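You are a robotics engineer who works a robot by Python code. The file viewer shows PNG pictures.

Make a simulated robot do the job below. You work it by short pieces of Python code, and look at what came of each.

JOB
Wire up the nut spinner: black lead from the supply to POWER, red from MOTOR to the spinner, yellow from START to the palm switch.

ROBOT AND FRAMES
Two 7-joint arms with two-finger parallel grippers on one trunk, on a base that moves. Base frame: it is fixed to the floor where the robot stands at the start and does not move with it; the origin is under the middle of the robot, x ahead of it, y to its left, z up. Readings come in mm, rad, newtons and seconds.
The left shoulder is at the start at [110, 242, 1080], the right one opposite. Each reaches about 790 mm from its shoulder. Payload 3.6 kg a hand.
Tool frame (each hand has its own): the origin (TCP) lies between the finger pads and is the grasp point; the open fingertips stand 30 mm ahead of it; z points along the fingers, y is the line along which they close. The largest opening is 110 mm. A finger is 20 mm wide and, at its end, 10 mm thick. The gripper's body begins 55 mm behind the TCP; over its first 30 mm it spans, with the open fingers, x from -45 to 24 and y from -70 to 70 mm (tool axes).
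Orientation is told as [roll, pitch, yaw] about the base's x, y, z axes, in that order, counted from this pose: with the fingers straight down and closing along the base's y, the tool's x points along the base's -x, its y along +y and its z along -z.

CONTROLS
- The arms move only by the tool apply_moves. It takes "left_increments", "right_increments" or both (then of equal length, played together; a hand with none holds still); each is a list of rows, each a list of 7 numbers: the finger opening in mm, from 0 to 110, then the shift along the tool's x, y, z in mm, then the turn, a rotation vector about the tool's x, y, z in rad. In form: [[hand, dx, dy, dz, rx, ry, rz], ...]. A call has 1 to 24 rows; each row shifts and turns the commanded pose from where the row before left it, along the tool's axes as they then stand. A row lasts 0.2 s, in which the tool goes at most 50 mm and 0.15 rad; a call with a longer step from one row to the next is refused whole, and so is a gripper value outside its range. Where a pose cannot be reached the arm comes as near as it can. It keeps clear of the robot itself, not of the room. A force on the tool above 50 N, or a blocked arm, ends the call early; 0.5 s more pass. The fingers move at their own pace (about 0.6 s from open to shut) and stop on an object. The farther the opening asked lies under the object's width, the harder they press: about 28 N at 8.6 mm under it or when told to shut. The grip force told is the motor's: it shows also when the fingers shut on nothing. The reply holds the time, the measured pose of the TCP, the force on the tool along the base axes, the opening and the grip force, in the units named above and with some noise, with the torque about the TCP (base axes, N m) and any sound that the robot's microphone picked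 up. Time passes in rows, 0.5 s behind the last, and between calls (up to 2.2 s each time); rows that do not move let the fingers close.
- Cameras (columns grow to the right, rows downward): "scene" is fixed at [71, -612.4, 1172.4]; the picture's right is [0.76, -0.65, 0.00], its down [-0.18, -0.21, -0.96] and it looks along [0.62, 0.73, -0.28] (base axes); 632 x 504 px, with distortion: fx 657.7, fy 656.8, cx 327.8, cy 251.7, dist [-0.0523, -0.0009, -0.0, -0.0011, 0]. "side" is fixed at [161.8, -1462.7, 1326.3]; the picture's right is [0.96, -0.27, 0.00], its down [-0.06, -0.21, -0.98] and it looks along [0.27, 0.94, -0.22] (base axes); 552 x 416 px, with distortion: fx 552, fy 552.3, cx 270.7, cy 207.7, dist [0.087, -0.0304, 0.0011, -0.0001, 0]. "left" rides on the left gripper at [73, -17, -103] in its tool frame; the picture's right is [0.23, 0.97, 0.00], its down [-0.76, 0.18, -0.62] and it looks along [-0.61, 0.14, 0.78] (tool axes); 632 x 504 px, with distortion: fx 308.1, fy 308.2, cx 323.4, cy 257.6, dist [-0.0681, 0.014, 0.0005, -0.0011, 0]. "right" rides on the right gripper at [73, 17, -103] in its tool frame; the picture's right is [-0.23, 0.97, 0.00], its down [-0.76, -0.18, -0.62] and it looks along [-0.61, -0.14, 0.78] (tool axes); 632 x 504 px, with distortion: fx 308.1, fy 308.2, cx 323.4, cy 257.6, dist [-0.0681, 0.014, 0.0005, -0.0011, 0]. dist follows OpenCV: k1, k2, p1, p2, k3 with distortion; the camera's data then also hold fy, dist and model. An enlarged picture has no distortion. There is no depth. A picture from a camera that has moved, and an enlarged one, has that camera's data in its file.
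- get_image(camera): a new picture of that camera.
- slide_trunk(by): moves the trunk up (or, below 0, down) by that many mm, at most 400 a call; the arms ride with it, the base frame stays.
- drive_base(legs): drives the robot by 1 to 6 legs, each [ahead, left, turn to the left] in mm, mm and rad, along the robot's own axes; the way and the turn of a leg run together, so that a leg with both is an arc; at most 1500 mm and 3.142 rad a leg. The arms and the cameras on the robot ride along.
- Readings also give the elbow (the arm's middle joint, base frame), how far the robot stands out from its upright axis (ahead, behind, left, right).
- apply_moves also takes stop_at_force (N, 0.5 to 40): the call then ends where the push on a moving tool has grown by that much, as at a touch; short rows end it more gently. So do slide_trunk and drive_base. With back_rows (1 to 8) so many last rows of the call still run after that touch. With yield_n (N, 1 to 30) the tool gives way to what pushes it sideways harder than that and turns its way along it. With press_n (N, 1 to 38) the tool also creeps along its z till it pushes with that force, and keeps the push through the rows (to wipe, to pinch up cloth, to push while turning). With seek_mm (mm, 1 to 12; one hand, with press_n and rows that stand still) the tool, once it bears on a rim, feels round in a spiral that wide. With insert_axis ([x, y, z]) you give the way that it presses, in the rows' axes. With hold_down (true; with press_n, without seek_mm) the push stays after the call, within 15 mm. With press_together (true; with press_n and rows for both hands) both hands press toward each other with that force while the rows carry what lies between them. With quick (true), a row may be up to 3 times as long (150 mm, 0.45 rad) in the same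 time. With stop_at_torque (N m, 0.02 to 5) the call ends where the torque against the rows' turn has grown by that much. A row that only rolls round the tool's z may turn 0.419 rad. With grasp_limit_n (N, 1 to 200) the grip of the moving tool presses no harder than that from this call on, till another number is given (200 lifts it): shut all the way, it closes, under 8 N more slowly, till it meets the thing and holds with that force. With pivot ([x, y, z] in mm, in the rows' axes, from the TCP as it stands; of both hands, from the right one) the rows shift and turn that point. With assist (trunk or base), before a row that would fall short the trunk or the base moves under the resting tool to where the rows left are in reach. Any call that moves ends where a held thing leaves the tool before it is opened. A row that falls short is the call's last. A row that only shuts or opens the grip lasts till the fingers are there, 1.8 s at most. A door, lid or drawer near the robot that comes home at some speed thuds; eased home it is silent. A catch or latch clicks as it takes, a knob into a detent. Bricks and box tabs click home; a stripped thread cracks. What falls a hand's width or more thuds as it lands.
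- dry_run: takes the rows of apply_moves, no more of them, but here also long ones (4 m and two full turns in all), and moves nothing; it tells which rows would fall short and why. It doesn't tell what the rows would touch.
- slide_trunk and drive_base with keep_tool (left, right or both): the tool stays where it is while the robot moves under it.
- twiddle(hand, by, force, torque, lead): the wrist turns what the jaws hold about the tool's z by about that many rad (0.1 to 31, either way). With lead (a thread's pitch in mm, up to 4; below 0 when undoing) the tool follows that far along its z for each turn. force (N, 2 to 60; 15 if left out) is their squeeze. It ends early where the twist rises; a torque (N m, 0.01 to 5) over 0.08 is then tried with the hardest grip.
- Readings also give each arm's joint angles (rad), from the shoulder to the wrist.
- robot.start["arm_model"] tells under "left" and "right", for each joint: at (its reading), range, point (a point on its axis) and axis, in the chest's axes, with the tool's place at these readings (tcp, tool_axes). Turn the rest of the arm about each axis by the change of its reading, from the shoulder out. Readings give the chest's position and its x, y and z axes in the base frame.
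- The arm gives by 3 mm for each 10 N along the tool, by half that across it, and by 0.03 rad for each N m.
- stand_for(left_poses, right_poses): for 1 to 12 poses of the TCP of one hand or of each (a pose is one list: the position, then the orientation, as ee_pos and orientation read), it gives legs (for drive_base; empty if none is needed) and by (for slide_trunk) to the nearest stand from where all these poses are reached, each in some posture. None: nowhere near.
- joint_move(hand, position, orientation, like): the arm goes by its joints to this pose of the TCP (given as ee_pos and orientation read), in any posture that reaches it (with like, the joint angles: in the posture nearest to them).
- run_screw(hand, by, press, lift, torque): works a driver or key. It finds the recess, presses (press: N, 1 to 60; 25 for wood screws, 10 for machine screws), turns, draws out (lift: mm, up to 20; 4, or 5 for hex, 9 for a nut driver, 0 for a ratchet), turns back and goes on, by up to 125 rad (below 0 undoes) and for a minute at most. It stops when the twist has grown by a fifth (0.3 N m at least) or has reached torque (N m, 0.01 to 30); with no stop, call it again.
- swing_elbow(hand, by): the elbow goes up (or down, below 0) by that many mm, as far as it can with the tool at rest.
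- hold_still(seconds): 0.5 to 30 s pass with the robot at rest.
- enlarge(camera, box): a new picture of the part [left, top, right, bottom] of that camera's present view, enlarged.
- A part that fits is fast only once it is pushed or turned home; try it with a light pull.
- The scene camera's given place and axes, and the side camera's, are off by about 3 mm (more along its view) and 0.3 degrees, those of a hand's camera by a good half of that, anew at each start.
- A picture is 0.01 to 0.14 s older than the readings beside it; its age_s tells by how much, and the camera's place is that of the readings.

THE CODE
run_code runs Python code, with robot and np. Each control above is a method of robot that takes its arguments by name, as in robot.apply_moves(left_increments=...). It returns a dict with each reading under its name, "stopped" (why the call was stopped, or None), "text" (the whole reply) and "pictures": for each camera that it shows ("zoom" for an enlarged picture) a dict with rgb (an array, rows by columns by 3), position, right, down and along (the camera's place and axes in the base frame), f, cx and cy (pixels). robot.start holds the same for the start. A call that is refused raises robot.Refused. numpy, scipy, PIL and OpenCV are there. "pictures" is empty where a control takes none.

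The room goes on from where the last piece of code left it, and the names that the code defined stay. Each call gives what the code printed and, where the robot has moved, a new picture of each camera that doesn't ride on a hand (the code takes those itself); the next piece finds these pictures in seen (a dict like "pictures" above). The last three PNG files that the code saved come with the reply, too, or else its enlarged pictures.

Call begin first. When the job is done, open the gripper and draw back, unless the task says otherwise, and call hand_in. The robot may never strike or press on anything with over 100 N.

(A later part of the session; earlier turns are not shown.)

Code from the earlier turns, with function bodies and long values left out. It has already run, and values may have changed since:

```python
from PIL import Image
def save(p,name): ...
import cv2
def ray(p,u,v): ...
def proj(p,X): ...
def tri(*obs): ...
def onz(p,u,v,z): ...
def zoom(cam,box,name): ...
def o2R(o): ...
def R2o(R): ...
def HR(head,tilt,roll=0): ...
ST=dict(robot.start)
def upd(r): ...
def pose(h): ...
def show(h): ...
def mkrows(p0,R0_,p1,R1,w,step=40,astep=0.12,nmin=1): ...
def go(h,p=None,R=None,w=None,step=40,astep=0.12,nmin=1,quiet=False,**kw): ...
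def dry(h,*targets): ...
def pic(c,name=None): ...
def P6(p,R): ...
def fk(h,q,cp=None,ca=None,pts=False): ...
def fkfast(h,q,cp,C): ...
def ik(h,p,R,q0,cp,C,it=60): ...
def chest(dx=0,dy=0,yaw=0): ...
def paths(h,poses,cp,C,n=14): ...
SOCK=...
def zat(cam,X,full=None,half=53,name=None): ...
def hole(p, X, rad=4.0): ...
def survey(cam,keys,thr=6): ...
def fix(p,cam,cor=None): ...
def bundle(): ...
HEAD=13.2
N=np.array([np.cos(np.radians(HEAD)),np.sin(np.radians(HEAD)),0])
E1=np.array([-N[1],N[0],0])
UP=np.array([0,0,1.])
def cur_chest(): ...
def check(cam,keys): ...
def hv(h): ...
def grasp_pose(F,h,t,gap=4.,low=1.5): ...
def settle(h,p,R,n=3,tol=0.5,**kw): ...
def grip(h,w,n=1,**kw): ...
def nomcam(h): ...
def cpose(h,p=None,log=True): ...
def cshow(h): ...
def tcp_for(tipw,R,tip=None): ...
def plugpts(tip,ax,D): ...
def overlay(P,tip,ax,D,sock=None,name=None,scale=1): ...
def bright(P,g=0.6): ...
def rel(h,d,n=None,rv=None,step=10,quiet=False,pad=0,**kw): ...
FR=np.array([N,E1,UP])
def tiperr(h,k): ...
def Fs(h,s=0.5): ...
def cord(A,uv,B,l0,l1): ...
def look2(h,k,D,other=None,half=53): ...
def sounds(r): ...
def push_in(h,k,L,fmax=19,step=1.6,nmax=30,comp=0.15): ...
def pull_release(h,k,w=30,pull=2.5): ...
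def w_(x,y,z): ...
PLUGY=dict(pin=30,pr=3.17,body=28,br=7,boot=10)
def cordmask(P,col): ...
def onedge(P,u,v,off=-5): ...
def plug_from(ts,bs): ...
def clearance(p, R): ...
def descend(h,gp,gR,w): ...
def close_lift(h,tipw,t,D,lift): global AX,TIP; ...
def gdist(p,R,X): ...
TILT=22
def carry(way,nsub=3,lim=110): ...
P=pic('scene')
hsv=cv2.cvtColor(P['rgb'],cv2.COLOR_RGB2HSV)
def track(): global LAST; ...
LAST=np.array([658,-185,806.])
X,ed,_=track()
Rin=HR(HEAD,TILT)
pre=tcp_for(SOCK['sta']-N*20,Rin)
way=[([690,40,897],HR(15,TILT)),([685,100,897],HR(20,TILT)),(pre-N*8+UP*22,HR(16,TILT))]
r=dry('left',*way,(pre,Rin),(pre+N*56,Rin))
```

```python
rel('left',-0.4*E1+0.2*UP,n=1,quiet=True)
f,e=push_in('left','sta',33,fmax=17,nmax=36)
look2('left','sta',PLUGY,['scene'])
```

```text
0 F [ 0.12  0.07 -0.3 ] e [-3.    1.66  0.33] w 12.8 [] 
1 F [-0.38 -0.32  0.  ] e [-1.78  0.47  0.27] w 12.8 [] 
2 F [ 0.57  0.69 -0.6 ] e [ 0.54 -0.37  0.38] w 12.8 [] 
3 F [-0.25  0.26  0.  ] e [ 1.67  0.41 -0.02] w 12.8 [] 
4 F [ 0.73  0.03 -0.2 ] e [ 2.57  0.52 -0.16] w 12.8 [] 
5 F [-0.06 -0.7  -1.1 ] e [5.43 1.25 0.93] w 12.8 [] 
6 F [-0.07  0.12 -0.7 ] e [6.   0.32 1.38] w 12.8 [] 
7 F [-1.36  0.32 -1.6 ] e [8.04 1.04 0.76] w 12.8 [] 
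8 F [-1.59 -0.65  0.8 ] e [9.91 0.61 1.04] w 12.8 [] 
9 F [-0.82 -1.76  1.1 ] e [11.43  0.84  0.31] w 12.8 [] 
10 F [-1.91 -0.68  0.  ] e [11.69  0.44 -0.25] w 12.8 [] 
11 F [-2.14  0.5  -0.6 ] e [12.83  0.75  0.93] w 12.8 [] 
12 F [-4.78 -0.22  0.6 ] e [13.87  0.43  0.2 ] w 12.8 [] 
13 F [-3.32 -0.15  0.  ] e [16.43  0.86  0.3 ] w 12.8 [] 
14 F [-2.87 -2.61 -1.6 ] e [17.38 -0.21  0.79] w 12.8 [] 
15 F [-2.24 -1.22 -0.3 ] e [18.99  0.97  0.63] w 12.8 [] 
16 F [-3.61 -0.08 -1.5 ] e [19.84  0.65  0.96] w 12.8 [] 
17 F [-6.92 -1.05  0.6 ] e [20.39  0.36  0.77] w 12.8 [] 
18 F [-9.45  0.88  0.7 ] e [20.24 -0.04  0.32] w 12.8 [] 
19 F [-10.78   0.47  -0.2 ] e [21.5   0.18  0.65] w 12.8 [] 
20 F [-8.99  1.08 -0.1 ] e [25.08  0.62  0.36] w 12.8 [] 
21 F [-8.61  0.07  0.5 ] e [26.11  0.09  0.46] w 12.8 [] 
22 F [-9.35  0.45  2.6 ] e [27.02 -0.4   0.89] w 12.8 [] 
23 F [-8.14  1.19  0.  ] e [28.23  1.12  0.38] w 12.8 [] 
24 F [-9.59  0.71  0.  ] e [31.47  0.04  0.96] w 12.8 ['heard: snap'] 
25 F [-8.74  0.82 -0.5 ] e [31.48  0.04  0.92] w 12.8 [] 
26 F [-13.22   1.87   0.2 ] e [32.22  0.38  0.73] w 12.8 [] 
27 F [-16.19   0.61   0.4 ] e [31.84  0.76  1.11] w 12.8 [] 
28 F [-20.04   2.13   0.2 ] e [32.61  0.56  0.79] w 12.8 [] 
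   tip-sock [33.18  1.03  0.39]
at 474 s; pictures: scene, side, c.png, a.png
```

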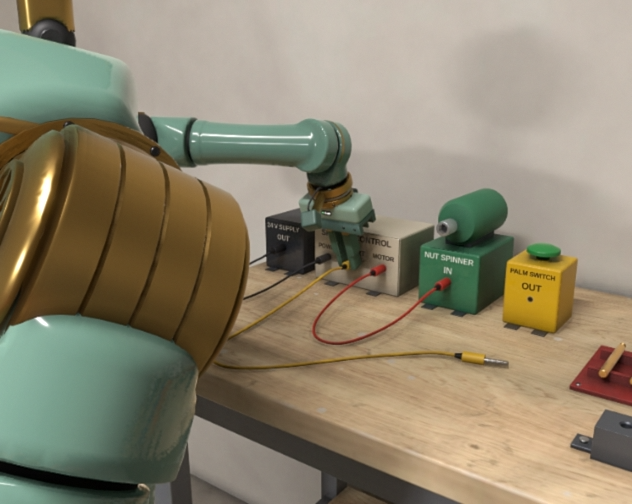

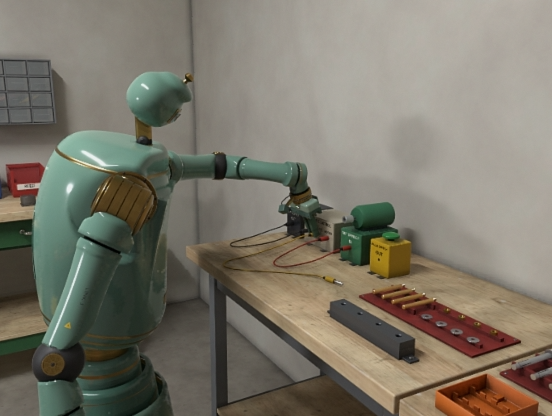

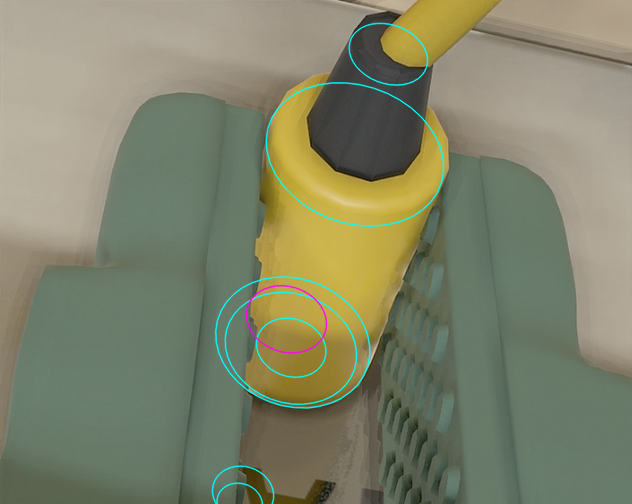

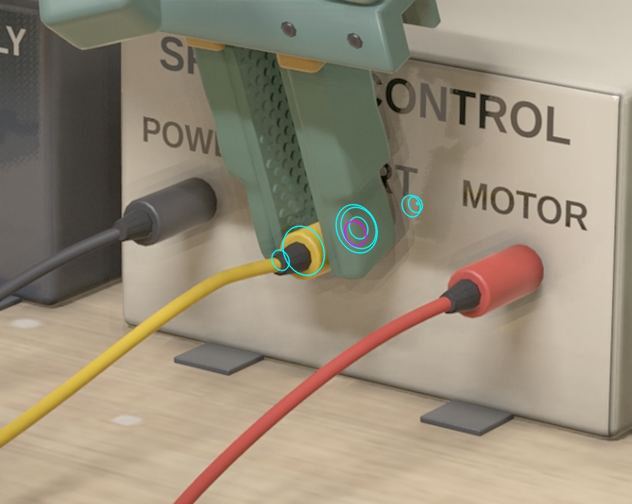

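```python
pull_release('left','sta',w=28)
rel('left',-N*15+UP*50,step=10)
rel('left',-N*60+UP*30,step=15)
c=track()[0];print(c)
go('left',c+[-25,30,110],HR(-50,20),w=60,step=20);upd(robot.hold_still(seconds=0.5));print(ST['left_joint angles'],ST['left_elbow'])
A=fix(zat('left',c+[5,-8,0],half=80,name='a.png'),'left');B=fix(zat('scene',c+[5,-8,0],half=53,name='b.png'),'scene')
```

```text
[-15.92   0.86   1.1 ] []
[-13.12   0.1    0.2 ] []
[-9.93 -0.75  0.6 ] []
[-6.48  0.39  0.5 ] []
[-4.19 -0.76  0.5 ] []
[-1.03  0.45  1.5 ] []
[ 0.79 -1.01  1.9 ] []
[ 3.46 -2.76  2.5 ] []
   tip-sock (in,left,up) [31.96  0.05 -0.19] axis head/elev [13.04  0.65]
   F(in,left,up) [-3.39 -0.44  1.8 ] T [-0.07  0.03 -0.02]
left t 482.0 p [757.1 151.5 867.9] rpy [ -0.06 -22.52  13.12] F [-0.1, 0.2, 0.1] T [0.0, -0.01, -0.03] w 27.6 g 0.0 stop None
[]
left t 483.6 p [743.3 147.5 918.4] rpy [ -0.06 -22.52  13.01] F [-0.2, -0.2, -0.8] T [-0.06, 0.0, 0.01] w 27.6 g 0.1 stop None
left t 485.0 p [684.1 133.5 949. ] rpy [  0.   -22.57  13.12] F [-0.3, -0.4, -0.1] T [0.01, 0.02, -0.01] w 27.6 g 0.0 stop None
[ 698.1  -153.35  806.3 ]
left t 488.0 p [ 673.8 -124.6  915.4] rpy [  0.06 -19.71 -50.08] F [0.9, 0.8, -0.2] T [0.01, 0.0, -0.04] w 59.8 g 0.0 stop None
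[1.679, 0.483, -1.332, 1.77, 1.836, -1.772, 1.117] [567.5, 203.0, 1044.4]
at 488 s; pictures: scene, side, a.png, b.png
```

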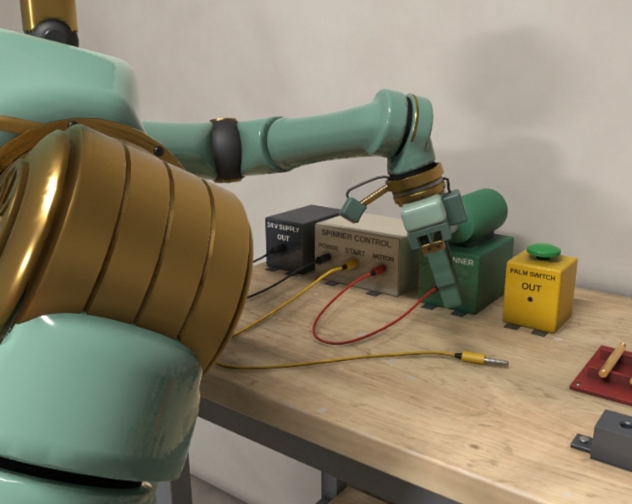

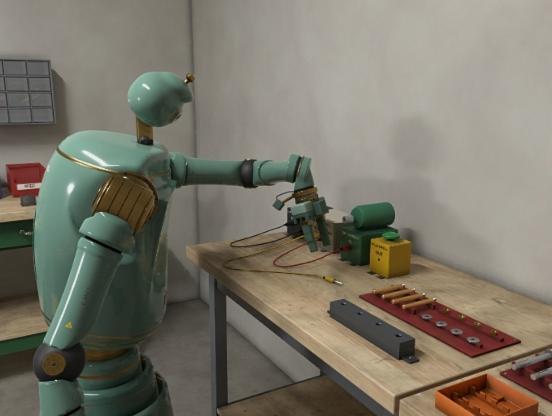

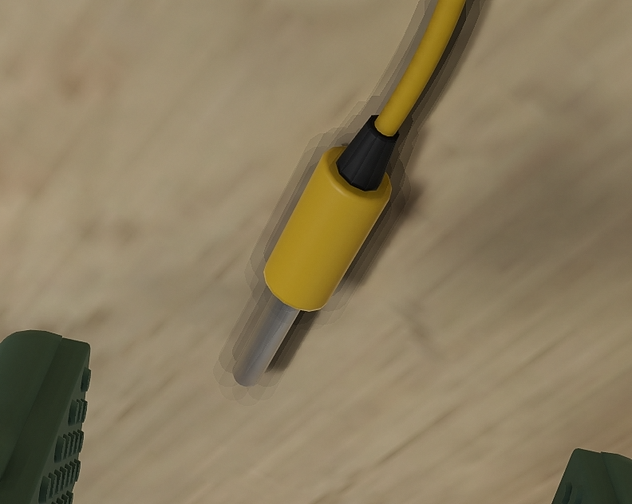

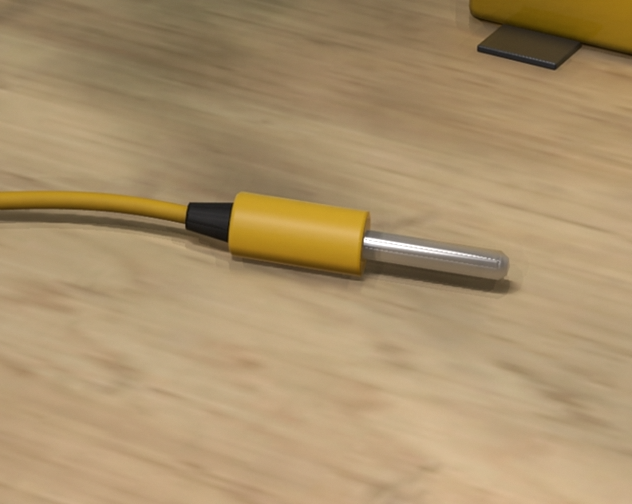

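```python
tipY1,hdY1=plug_from(((A,248,374),(B,496,265)),((A,385,124),(B,187,216)))
TILT=27;F_=tipY1-hv(hdY1)*30
gp,gR=grasp_pose(F_,hdY1,TILT,gap=4,low=1.0);print(gp,clearance(gp,gR))
TIP=gR.T@(tipY1-gp);Rin=HR(HEAD,TILT);fin=tcp_for(SOCK['pal']+N*37,Rin);print(clearance(fin,Rin))
r=dry('left',(gp+[0,0,40],gR),(gp,gR),(gp+[0,0,40],gR),(fin-N*60,Rin),(fin,Rin))
if 'every row' in r['text']:
    go('left',gp+[0,0,55],gR,w=28,step=15)
    r=descend('left',gp,gR,28)
    A=fix(zat('left',F_,half=80,name='a.png'),'left');B=fix(zat('scene',F_,half=53,name='b.png'),'scene')
```

```text
sphere [ 718.24 -191.18  805.94] [0.03 0.03] boot [ 687.51 -133.13  805.66] [0.4 0.4] head -62.1 len 65.7
[ 693.07 -143.65  831.57] {'box': np.float64(83.2), 'nose': np.float64(76.5), 'motor': np.float64(93.3), 'button': np.float64(97.4)}
{'box': np.float64(37.7), 'nose': np.float64(47.0), 'motor': np.float64(29.0), 'button': np.float64(33.6)}
8 every row is in reach
left t 489.5 p [ 692.7 -143.1  887.6] rpy [  0.   -26.93 -61.94] F [-0.6, 0.2, -0.2] T [-0.06, 0.02, 0.0] w 27.6 g 0.0 stop None
left t 496.8 p [ 693.2 -142.7  831.5] rpy [  0.11 -27.44 -62.34] F [-0.5, 0.5, 2.1] T [0.04, 0.0, -0.04] w 27.6 g 0.4 stop stopped in row 13 (left hand): the force on the tool changed by as much as was asked; the commanded pose now lies on the row's line, as far along as the tool got
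   cam-pose [ 693.54 -145.52  831.69] [  0.21 -27.34 -62.4 ] diff [ 2.44  1.01 -1.05  0.06 -0.11 -0.06]
at 497 s; pictures: scene, side, a.png, b.png
```

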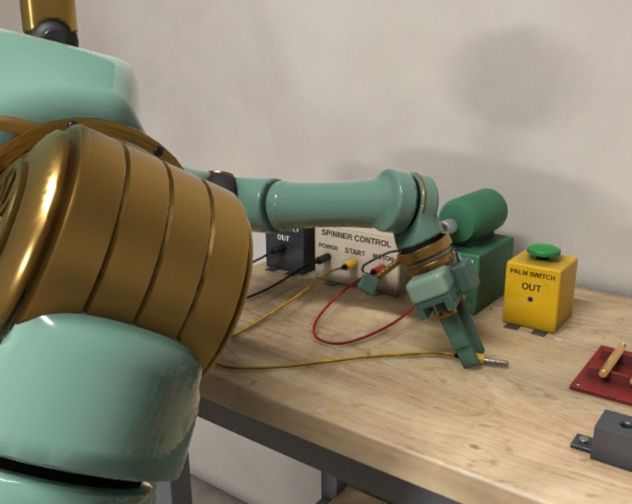

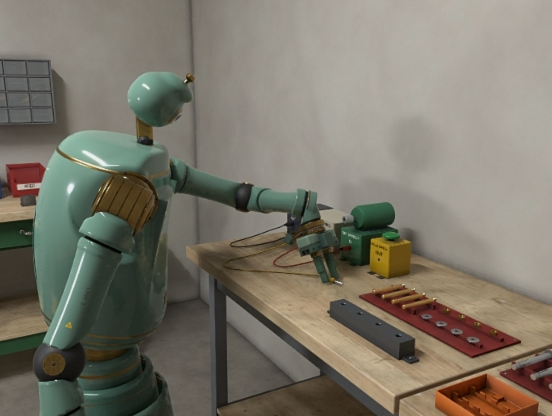

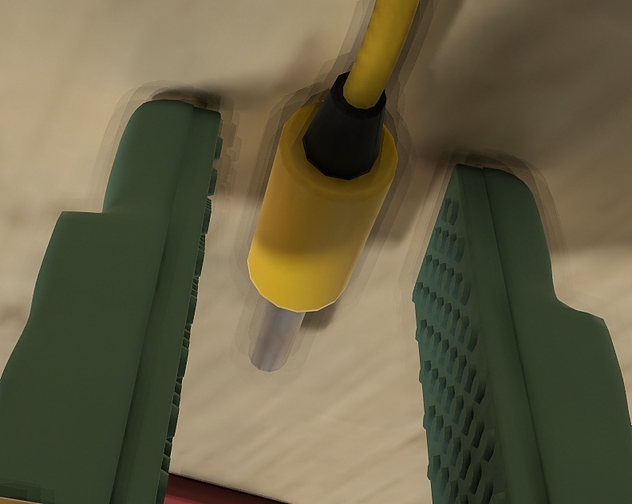

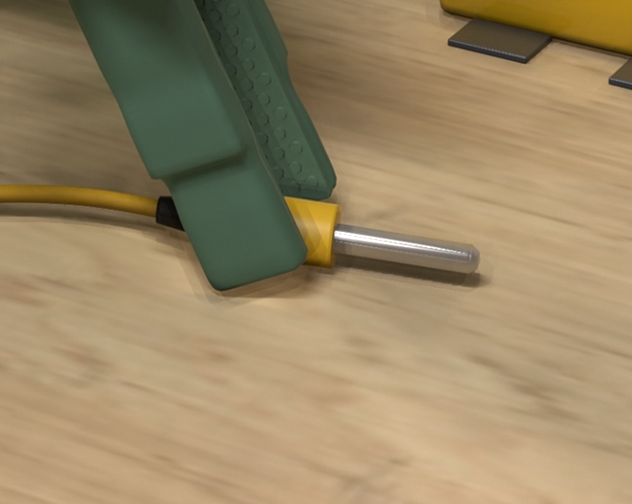

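```python
close_lift('left',tipY1,TILT,PLUGY,UP*40)
if 11<ST['left_width']<14.5:
    TIP[1]=-0.5
    way=[(np.array([720,-155,872.]),HR(-25,TILT)),(np.array([750,-160,871.]),HR(8,TILT)),(tcp_for(SOCK['pal']-N*20,Rin),Rin)]
    print([clearance(*w) for w in way])
    for w in way: go('left',*w,step=8,astep=0.06)
    upd(robot.hold_still(seconds=0.5));print(ST['left_joint angles'],ST['left_elbow'])
    look2('left','pal',PLUGY,['scene'])
```

```text
left t 498.3 p [ 694.7 -143.5  831.5] rpy [  0.17 -27.27 -61.94] F [-0.4, 0.5, -0.9] T [0.01, 0.0, 0.02] w 12.5 g 27.9 stop None
TIP [-37.88  -0.91  48.55]
left t 499.7 p [ 692.4 -144.6  871.7] rpy [  0.17 -27.27 -61.94] F [0.6, 0.0, -0.2] T [0.04, -0.03, -0.02] w 12.5 g 27.8 stop None
[{'box': np.float64(93.6), 'nose': np.float64(80.3), 'motor': np.float64(85.9), 'button': np.float64(107.8)}, {'box': np.float64(101.0), 'nose': np.float64(80.3), 'motor': np.float64(89.4), 'button': np.float64(105.3)}, {'box': np.float64(84.9), 'nose': np.float64(65.9), 'motor': np.float64(71.7), 'button': np.float64(82.5)}]
left t 502.6 p [ 722.1 -155.9  871.7] rpy [  0.4  -26.87 -25.38] F [0.3, 0.6, 0.4] T [0.02, 0.04, -0.03] w 12.5 g 27.8 stop None
left t 505.0 p [ 748.9 -159.1  871.4] rpy [ -0.17 -26.99   7.79] F [0.2, -0.6, -0.3] T [0.01, 0.03, 0.02] w 12.5 g 28.1 stop None
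left t 506.3 p [ 774.5 -153.   869.4] rpy [ -0.17 -27.04  13.52] F [0.1, -0.1, 0.2] T [0.01, -0.01, -0.01] w 12.5 g 27.9 stop None
[1.648, 0.122, -1.414, 1.196, 1.503, -1.915, 2.075] [571.0, 90.6, 1028.9]
   tip-sock [-19.66   1.81   0.3 ]
at 507 s; pictures: scene, side, b.png, c.png, a.png
```

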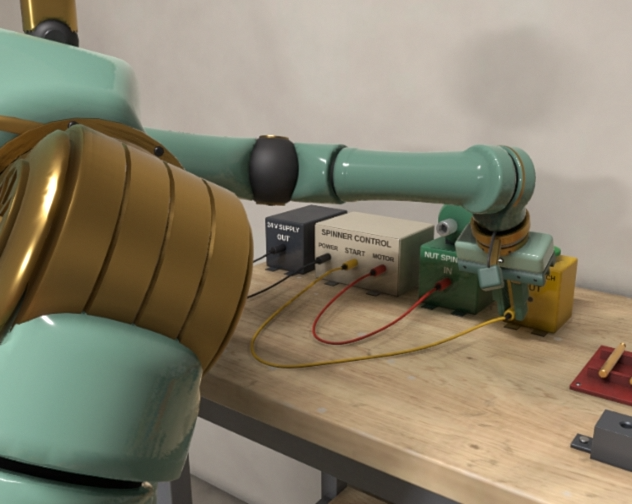

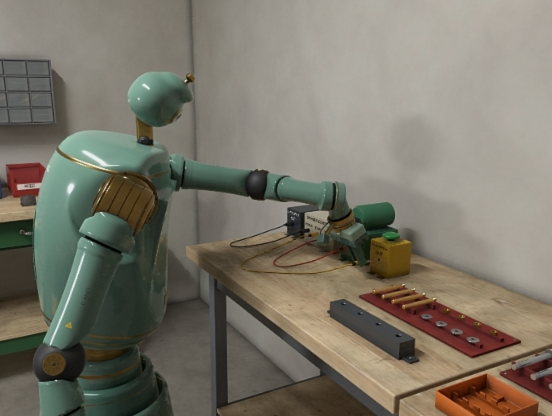

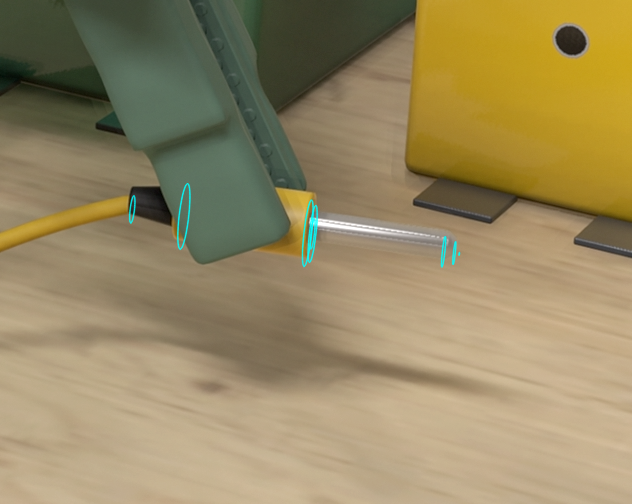

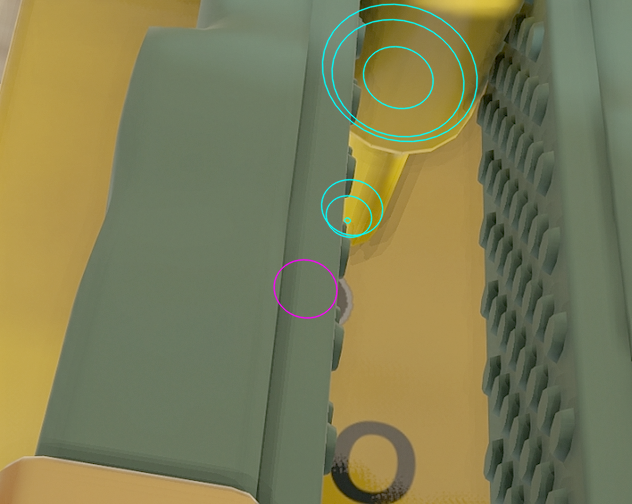

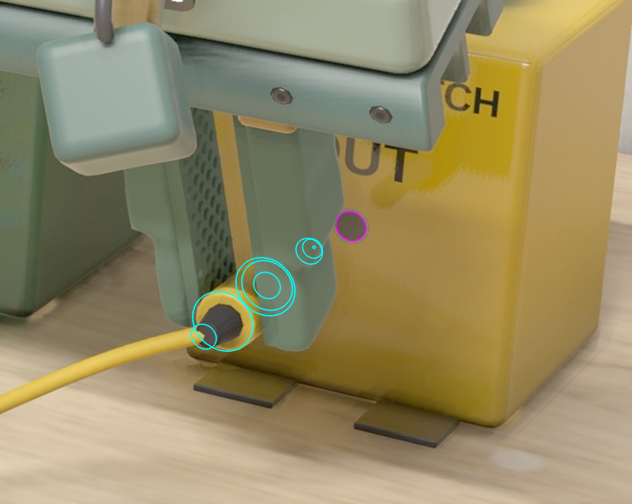

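```python
TIP=TIP+pose('left')[1].T@(1.1*UP)
rel('left',FR.T@np.array([15.2,-0.7,-0.1]),step=4,pad=2)
look2('left','pal',PLUGY)
zat('side',SOCK['pal']-N*10,half=20,name='b.png');
```

```text
left t 508.0 p [ 788.6 -151.2  868.9] rpy [ -0.17 -27.04  13.52] F [0.3, 1.1, 0.0] T [0.01, -0.01, 0.04] w 12.5 g 28.3 stop None
   tip-sock [-4.55  1.22  0.37]
at 508 s; pictures: scene, side, c.png, b.png
```

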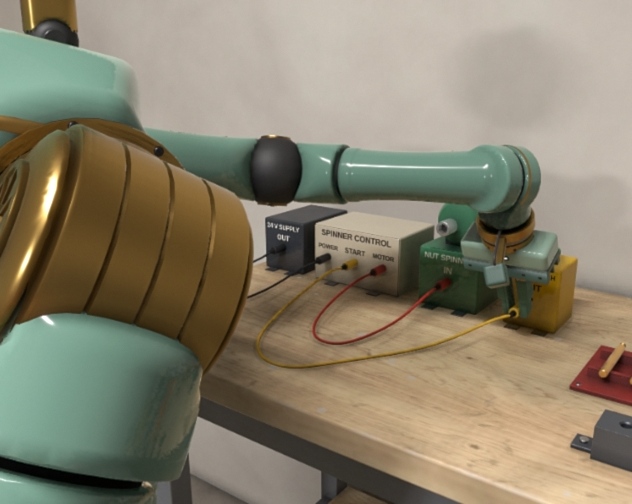

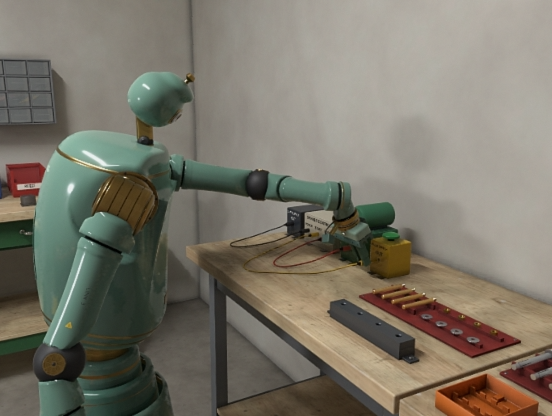

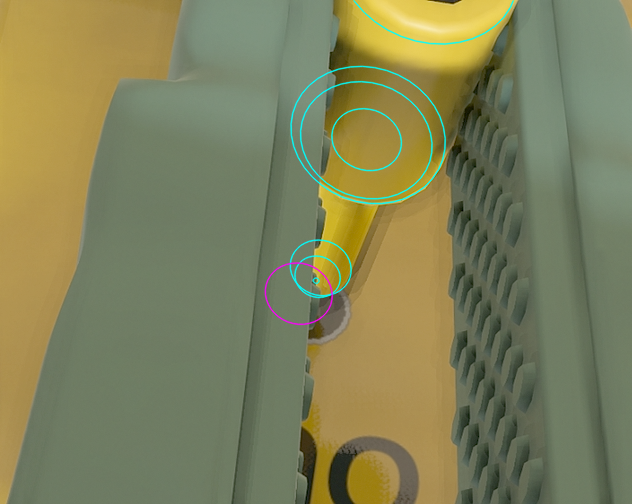

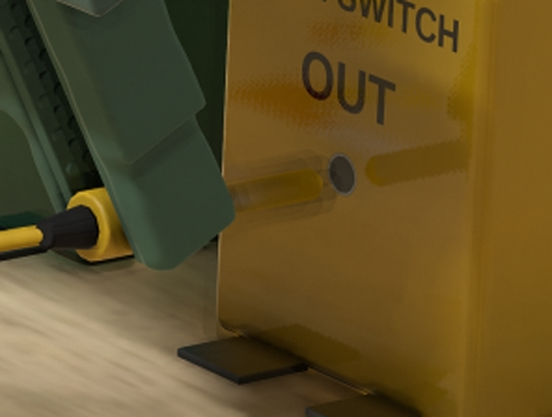

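```python
rel('left',0.5*E1+0.8*UP,n=1,quiet=True)
f,e=push_in('left','pal',33,fmax=17,nmax=36)
look2('left','pal',PLUGY);zat('side',SOCK['pal']-N*10+UP*35,half=40,name='b.png');
```

```text
0 F [-0.2   0.46 -1.  ] e [-2.    0.22  1.71] w 12.5 [] 
1 F [-0.53 -0.08  0.2 ] e [-0.49  0.01  1.38] w 12.5 [] 
2 F [ 0.47 -0.62  0.5 ] e [ 0.31 -0.07  1.99] w 12.5 [] 
3 F [-0.51  0.02 -1.5 ] e [2.25 1.19 2.61] w 12.5 [] 
4 F [-1.39  0.22 -1.5 ] e [3.87 1.11 2.26] w 12.5 [] 
5 F [-2.75 -0.79 -1.1 ] e [4.14 0.6  2.77] w 12.5 [] 
6 F [ 0.36 -1.52 -2.  ] e [8.23 0.51 1.09] w 12.5 [] 
7 F [-1.5  -0.26 -4.5 ] e [7.75 0.34 1.12] w 12.5 [] 
8 F [ 0.11  0.49 -1.4 ] e [10.74  0.12  1.57] w 12.5 [] 
9 F [-1.64 -0.44 -0.5 ] e [11.97  0.55  1.34] w 12.5 [] 
10 F [-1.69 -0.22 -1.5 ] e [13.53  0.43  0.8 ] w 12.5 [] 
11 F [-4.17  0.16 -1.5 ] e [13.58 -0.52  1.1 ] w 12.5 [] 
12 F [-1.65 -0.02 -0.3 ] e [16.05  0.42  0.71] w 12.5 [] 
13 F [-3.03  0.2  -1.5 ] e [17.44 -0.14  0.43] w 12.5 [] 
14 F [-2.69  1.25  0.2 ] e [19.64 -0.11 -0.05] w 12.7 [] 
15 F [-3.8  -0.44  1.  ] e [19.62  0.95  0.98] w 12.7 [] 
16 F [-5.78  0.74  1.4 ] e [20.72  0.67  0.84] w 12.7 [] 
17 F [-9.19  2.87  0.3 ] e [21.84  0.35  0.61] w 12.7 [] 
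18 F [-12.01   1.79   0.7 ] e [22.09 -0.05  0.27] w 12.7 [] 
19 F [-9.91  0.68  1.7 ] e [24.47  0.86  1.14] w 12.7 [] 
20 F [-8.53  3.03  0.6 ] e [26.25 -0.66  0.52] w 12.7 [] 
21 F [-9.44  2.22  0.4 ] e [27.27  0.95  1.61] w 12.7 [] 
22 F [-8.39  1.45  0.1 ] e [28.87  0.49  0.96] w 12.7 [] 
23 F [-8.42  0.43  0.4 ] e [31.31  0.59  1.03] w 12.7 ['heard: snap'] 
24 F [-10.46   0.5    0.9 ] e [32.58  0.    0.83] w 12.7 [] 
25 F [-14.92   1.65   0.8 ] e [32.7   0.17  0.57] w 12.7 [] 
26 F [-18.19  -0.05   1.4 ] e [32.72  0.13  0.55] w 12.7 [] 
   tip-sock [32.61  0.59  0.6 ]
at 533 s; pictures: scene, side, c.png, b.png
```

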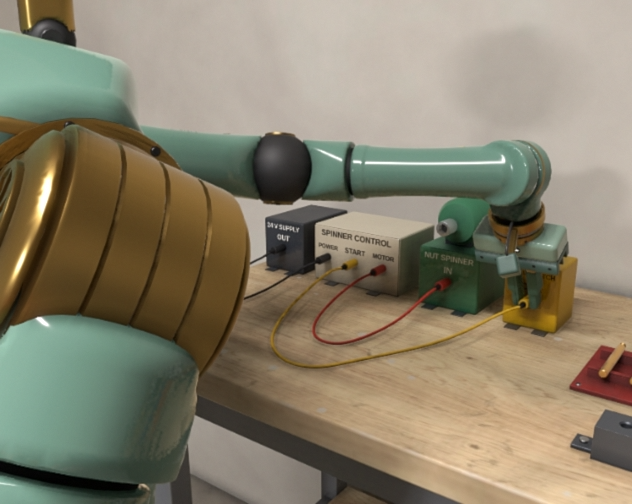

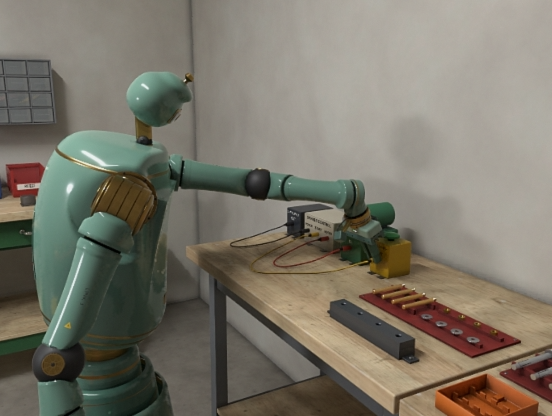

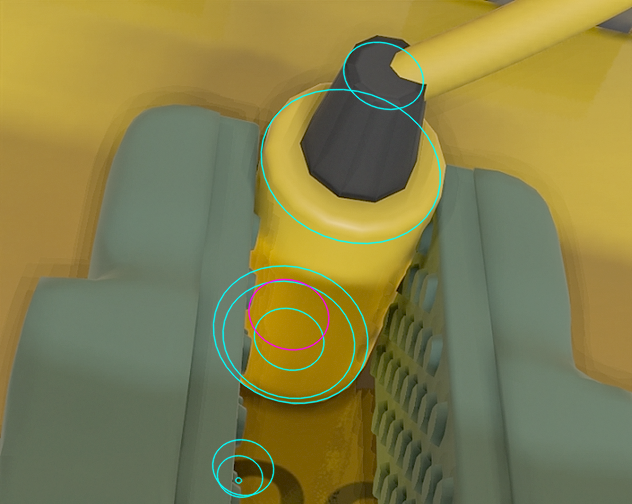

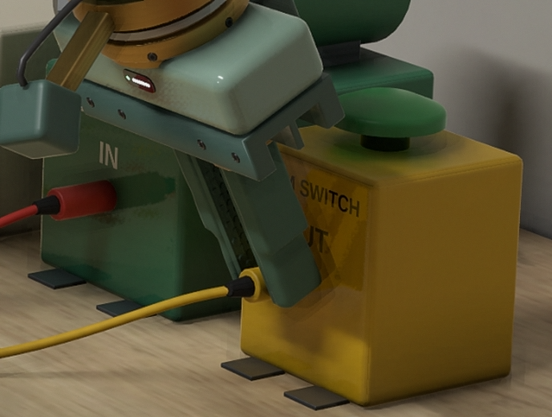

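```python
pull_release('left','pal',w=28)
rel('left',-N*30+UP*40,step=8,stop_at_force=5)
rel('left',-N*70+UP*60,step=15)
go('left',[640,-60,1050],HR(10,15),w=110,step=25);upd(robot.hold_still(seconds=1))
zoom('scene',[250,200,410,328],'a.png');zoom('scene',[405,220,585,364],'b.png');zoom('side',[275,195,425,308],'c.png');
```

```text
[-15.73   0.81  -0.4 ] []
[-10.16   0.02  -0.6 ] []
[-6.22 -2.44  0.6 ] []
[-4.65 -2.3   3.2 ] []
[-3.52 -0.1  -0.1 ] []
[-1.54 -2.62  0.5 ] []
[-0.71 -2.61 -1.6 ] []
[ 2.49 -2.53 -0.4 ] []
[ 4.14 -1.18  1.3 ] []
   tip-sock (in,left,up) [32.01  2.75  0.77] axis head/elev [13.4   0.32]
   F(in,left,up) [ 2.81 -1.58 -0.7 ] T [-0.01 -0.04 -0.08]
left t 541.6 p [ 824.  -141.9  869. ] rpy [  0.29 -26.87  13.24] F [0.7, -0.2, 0.1] T [0.0, 0.02, 0.01] w 27.4 g 0.2 stop None
[]
left t 544.1 p [ 794.4 -148.8  909.3] rpy [  0.29 -26.87  13.24] F [0.1, -0.2, -0.3] T [0.0, 0.01, 0.02] w 27.4 g 0.0 stop None
left t 545.8 p [ 726.4 -165.5  968.9] rpy [  0.11 -26.93  13.12] F [-0.5, -0.3, 0.0] T [-0.01, 0.0, -0.01] w 27.4 g 0.0 stop None
left t 547.7 p [ 640.3  -59.2 1051.1] rpy [ -0.11 -14.84  10.37] F [0.1, -0.2, 0.0] T [-0.01, 0.0, -0.01] w 109.7 g 0.0 stop None
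at 549 s; pictures: scene, side, a.png, b.png, c.png
```

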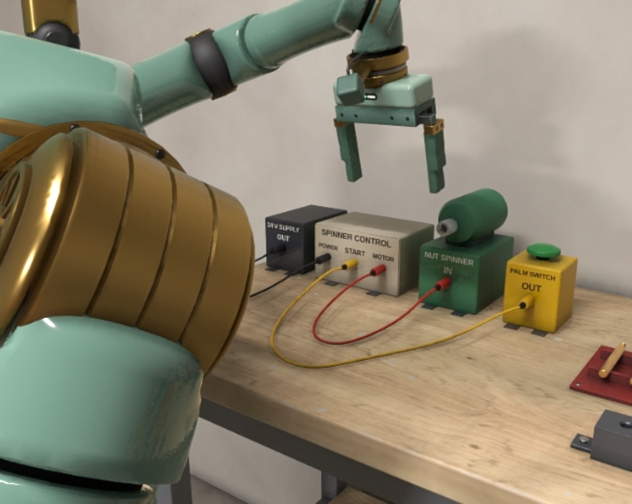

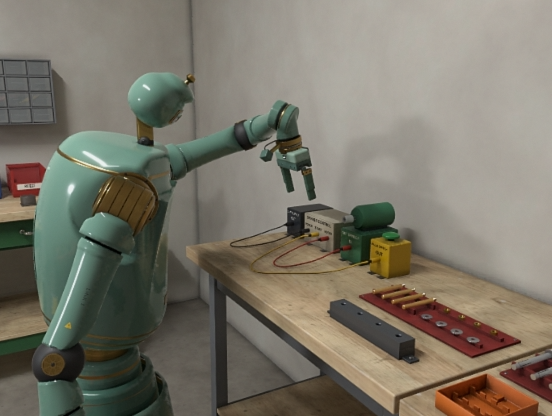

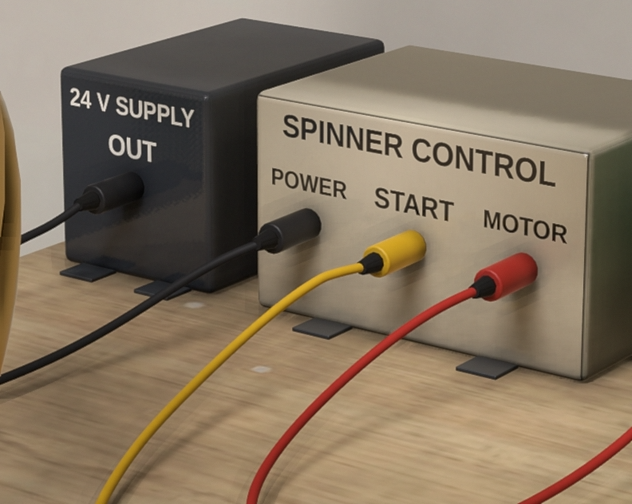

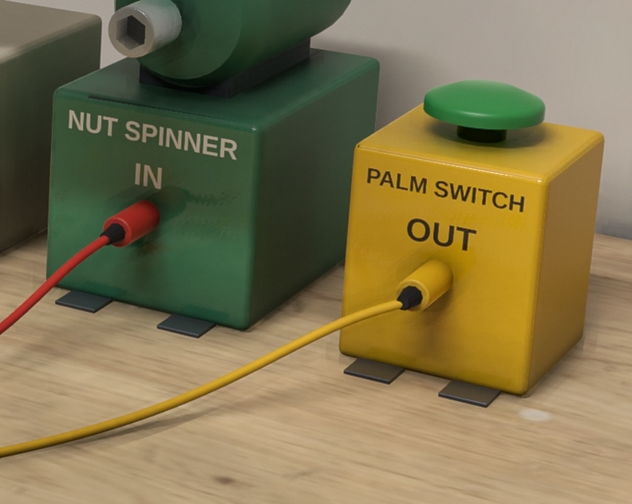

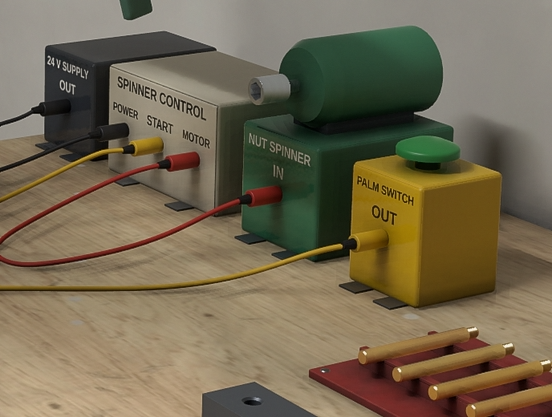

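```python
def tile(keys):
    full=pic('left');T=[]
    for k in keys:
        p=zat('left',SOCK[k]-N*14,full,half=40)
        im=cv2.resize(p['rgb'],(420,335)) if p is not None else np.zeros((335,420,3),np.uint8)
        im=(255*(im/255.)**0.7).astype(np.uint8).copy();cv2.putText(im,k,(5,20),0,.7,(0,255,255),2);T.append(im)
    return T
Rv=HR(-77,5)
def vp(k,s): 
    p=SOCK[k]-N*8+E1*s;p[2]=1025;return p
views=[(vp('pow',40),['sup','pow','sta']),(vp('spn',75),['mot','spn','pal'])]
r=dry('left',(vp('pow',40)-N*60+UP*20,Rv),*[(v[0],Rv) for v in views])
if 'every row' in r['text']:
    go('left',vp('pow',40)-N*60+UP*20,Rv,step=25)
    T=[]
    for p,keys in views:
        go('left',p,Rv,step=20,stop_at_force=5);upd(robot.hold_still(seconds=0.5));T.append(np.hstack(tile(keys)))
    Image.fromarray(np.vstack(T)).save('m.png')
```

```text
7 every row is in reach
left t 551.8 p [ 690.9  231.6 1045.2] rpy [ -0.06  -5.21 -77.01] F [0.9, 0.4, -0.4] T [-0.01, 0.0, -0.01] w 109.7 g 0.0 stop None
left t 554.8 p [ 750.   246.  1024.2] rpy [  0.23  -4.87 -76.95] F [0.5, 0.1, -0.5] T [0.0, 0.04, 0.01] w 109.7 g 0.0 stop None
left t 563.3 p [ 791.8   60.3 1026.6] rpy [  0.17  -4.7  -76.95] F [0.3, -1.5, 0.0] T [-0.03, -0.02, 0.02] w 109.7 g 0.1 stop None
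at 564 s; pictures: scene, side, m.png
```

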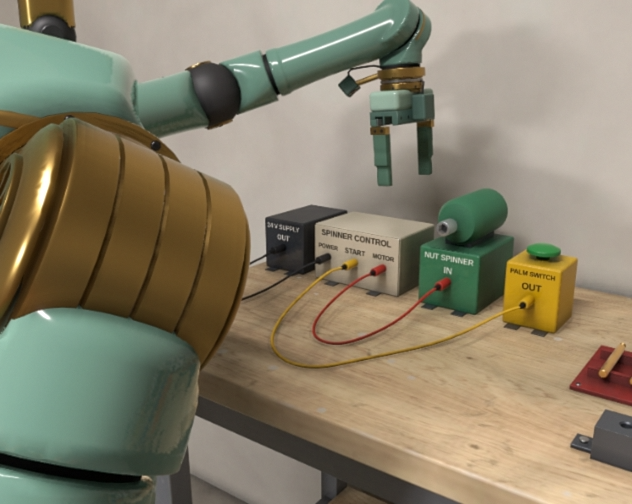

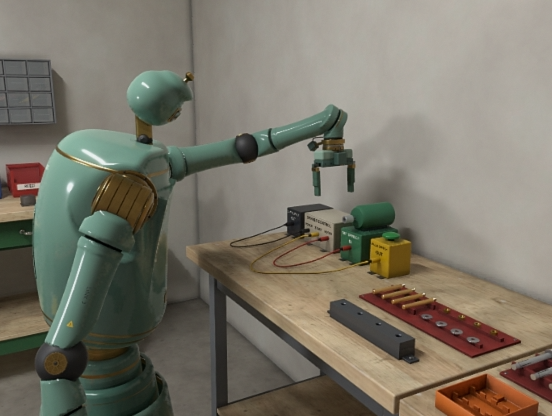

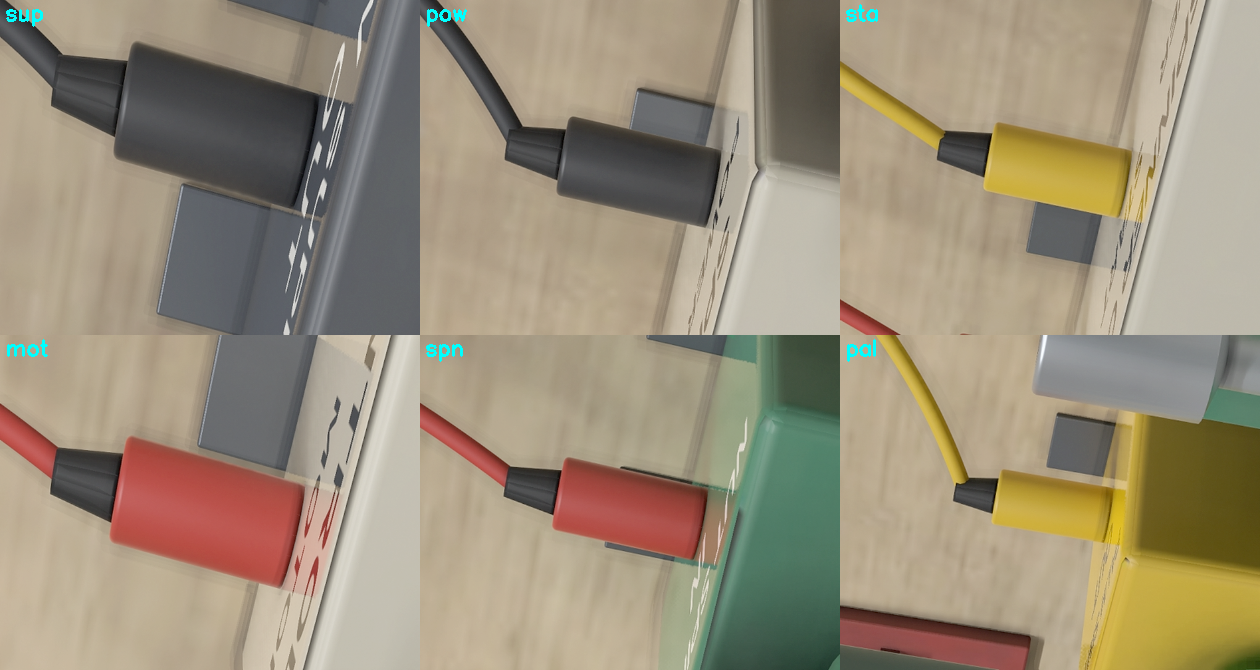

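```python
go('left',[680,80,1080],HR(-50,10),step=25)
r=dry('left',([540,150,1120],HR(-20,15)))
if 'every row' in r['text']: go('left',[540,150,1120],HR(-20,15),step=25)
grip('right',110,2);upd(robot.hold_still(seconds=3))
a=robot.start['pictures']['side']['rgb'];b=pic('side')['rgb']
Image.fromarray(np.hstack([cv2.resize(x[180:416,170:552],None,fx=1.7,fy=1.7,interpolation=cv2.INTER_CUBIC) for x in (a,b)])).save('m.png')
```

```text
left t 565.5 p [ 678.7   81.4 1079.7] rpy [ -0.29  -9.85 -50.13] F [0.7, -1.0, 0.2] T [-0.03, -0.02, 0.0] w 109.7 g 0.0 stop None
2 every row is in reach
left t 567.5 p [ 540.8  149.8 1121.8] rpy [  0.17 -15.01 -20.11] F [0.1, 0.1, 0.6] T [0.01, -0.01, 0.02] w 109.7 g 0.1 stop None
right t 568.5 p [ 170.8 -533.2  367.5] rpy [  16.44    3.72 -108.35] F [0.8, -0.3, 0.2] T [0.0, -0.02, 0.02] w 110.0 g 0.0 stop None
at 572 s; pictures: scene, side, m.png
```

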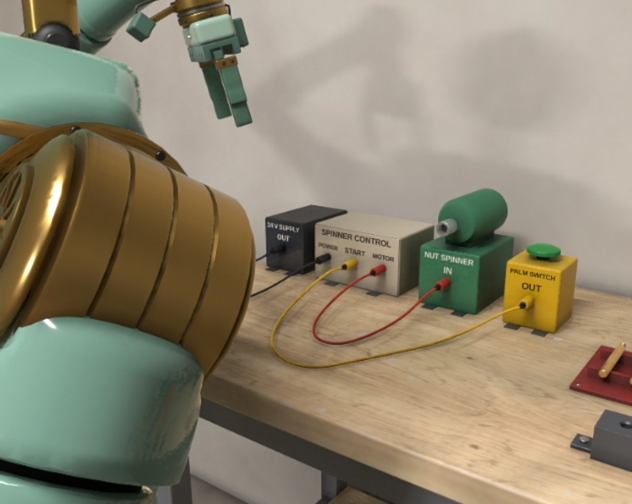

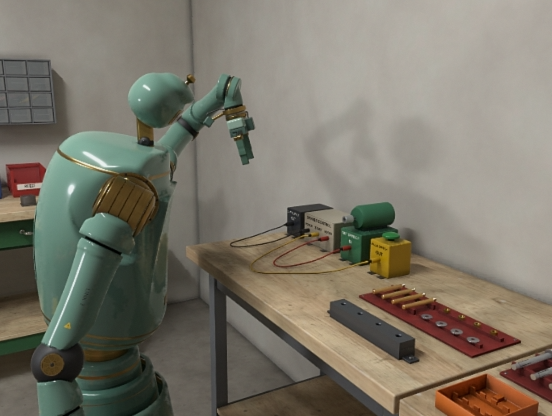

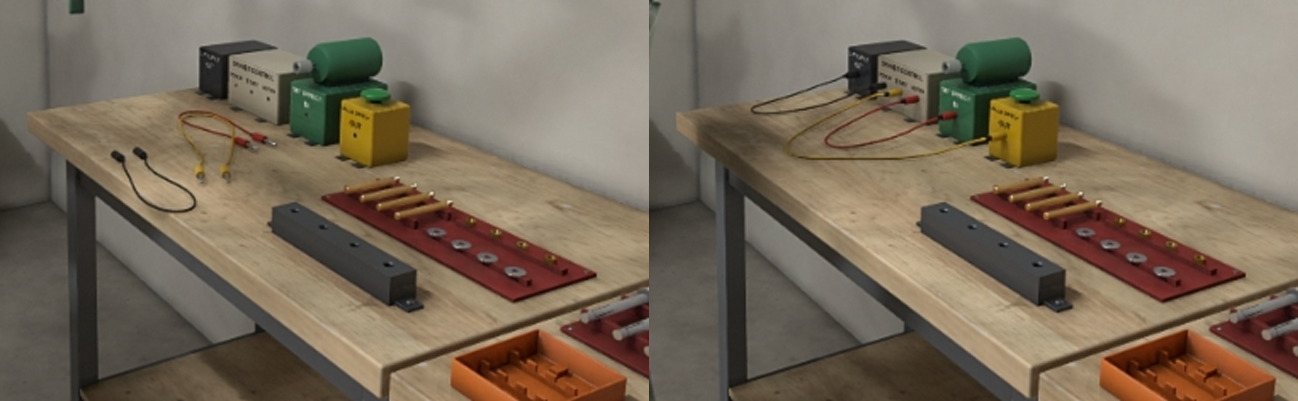

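Request:
hand_in()

```text
Handed in.
```

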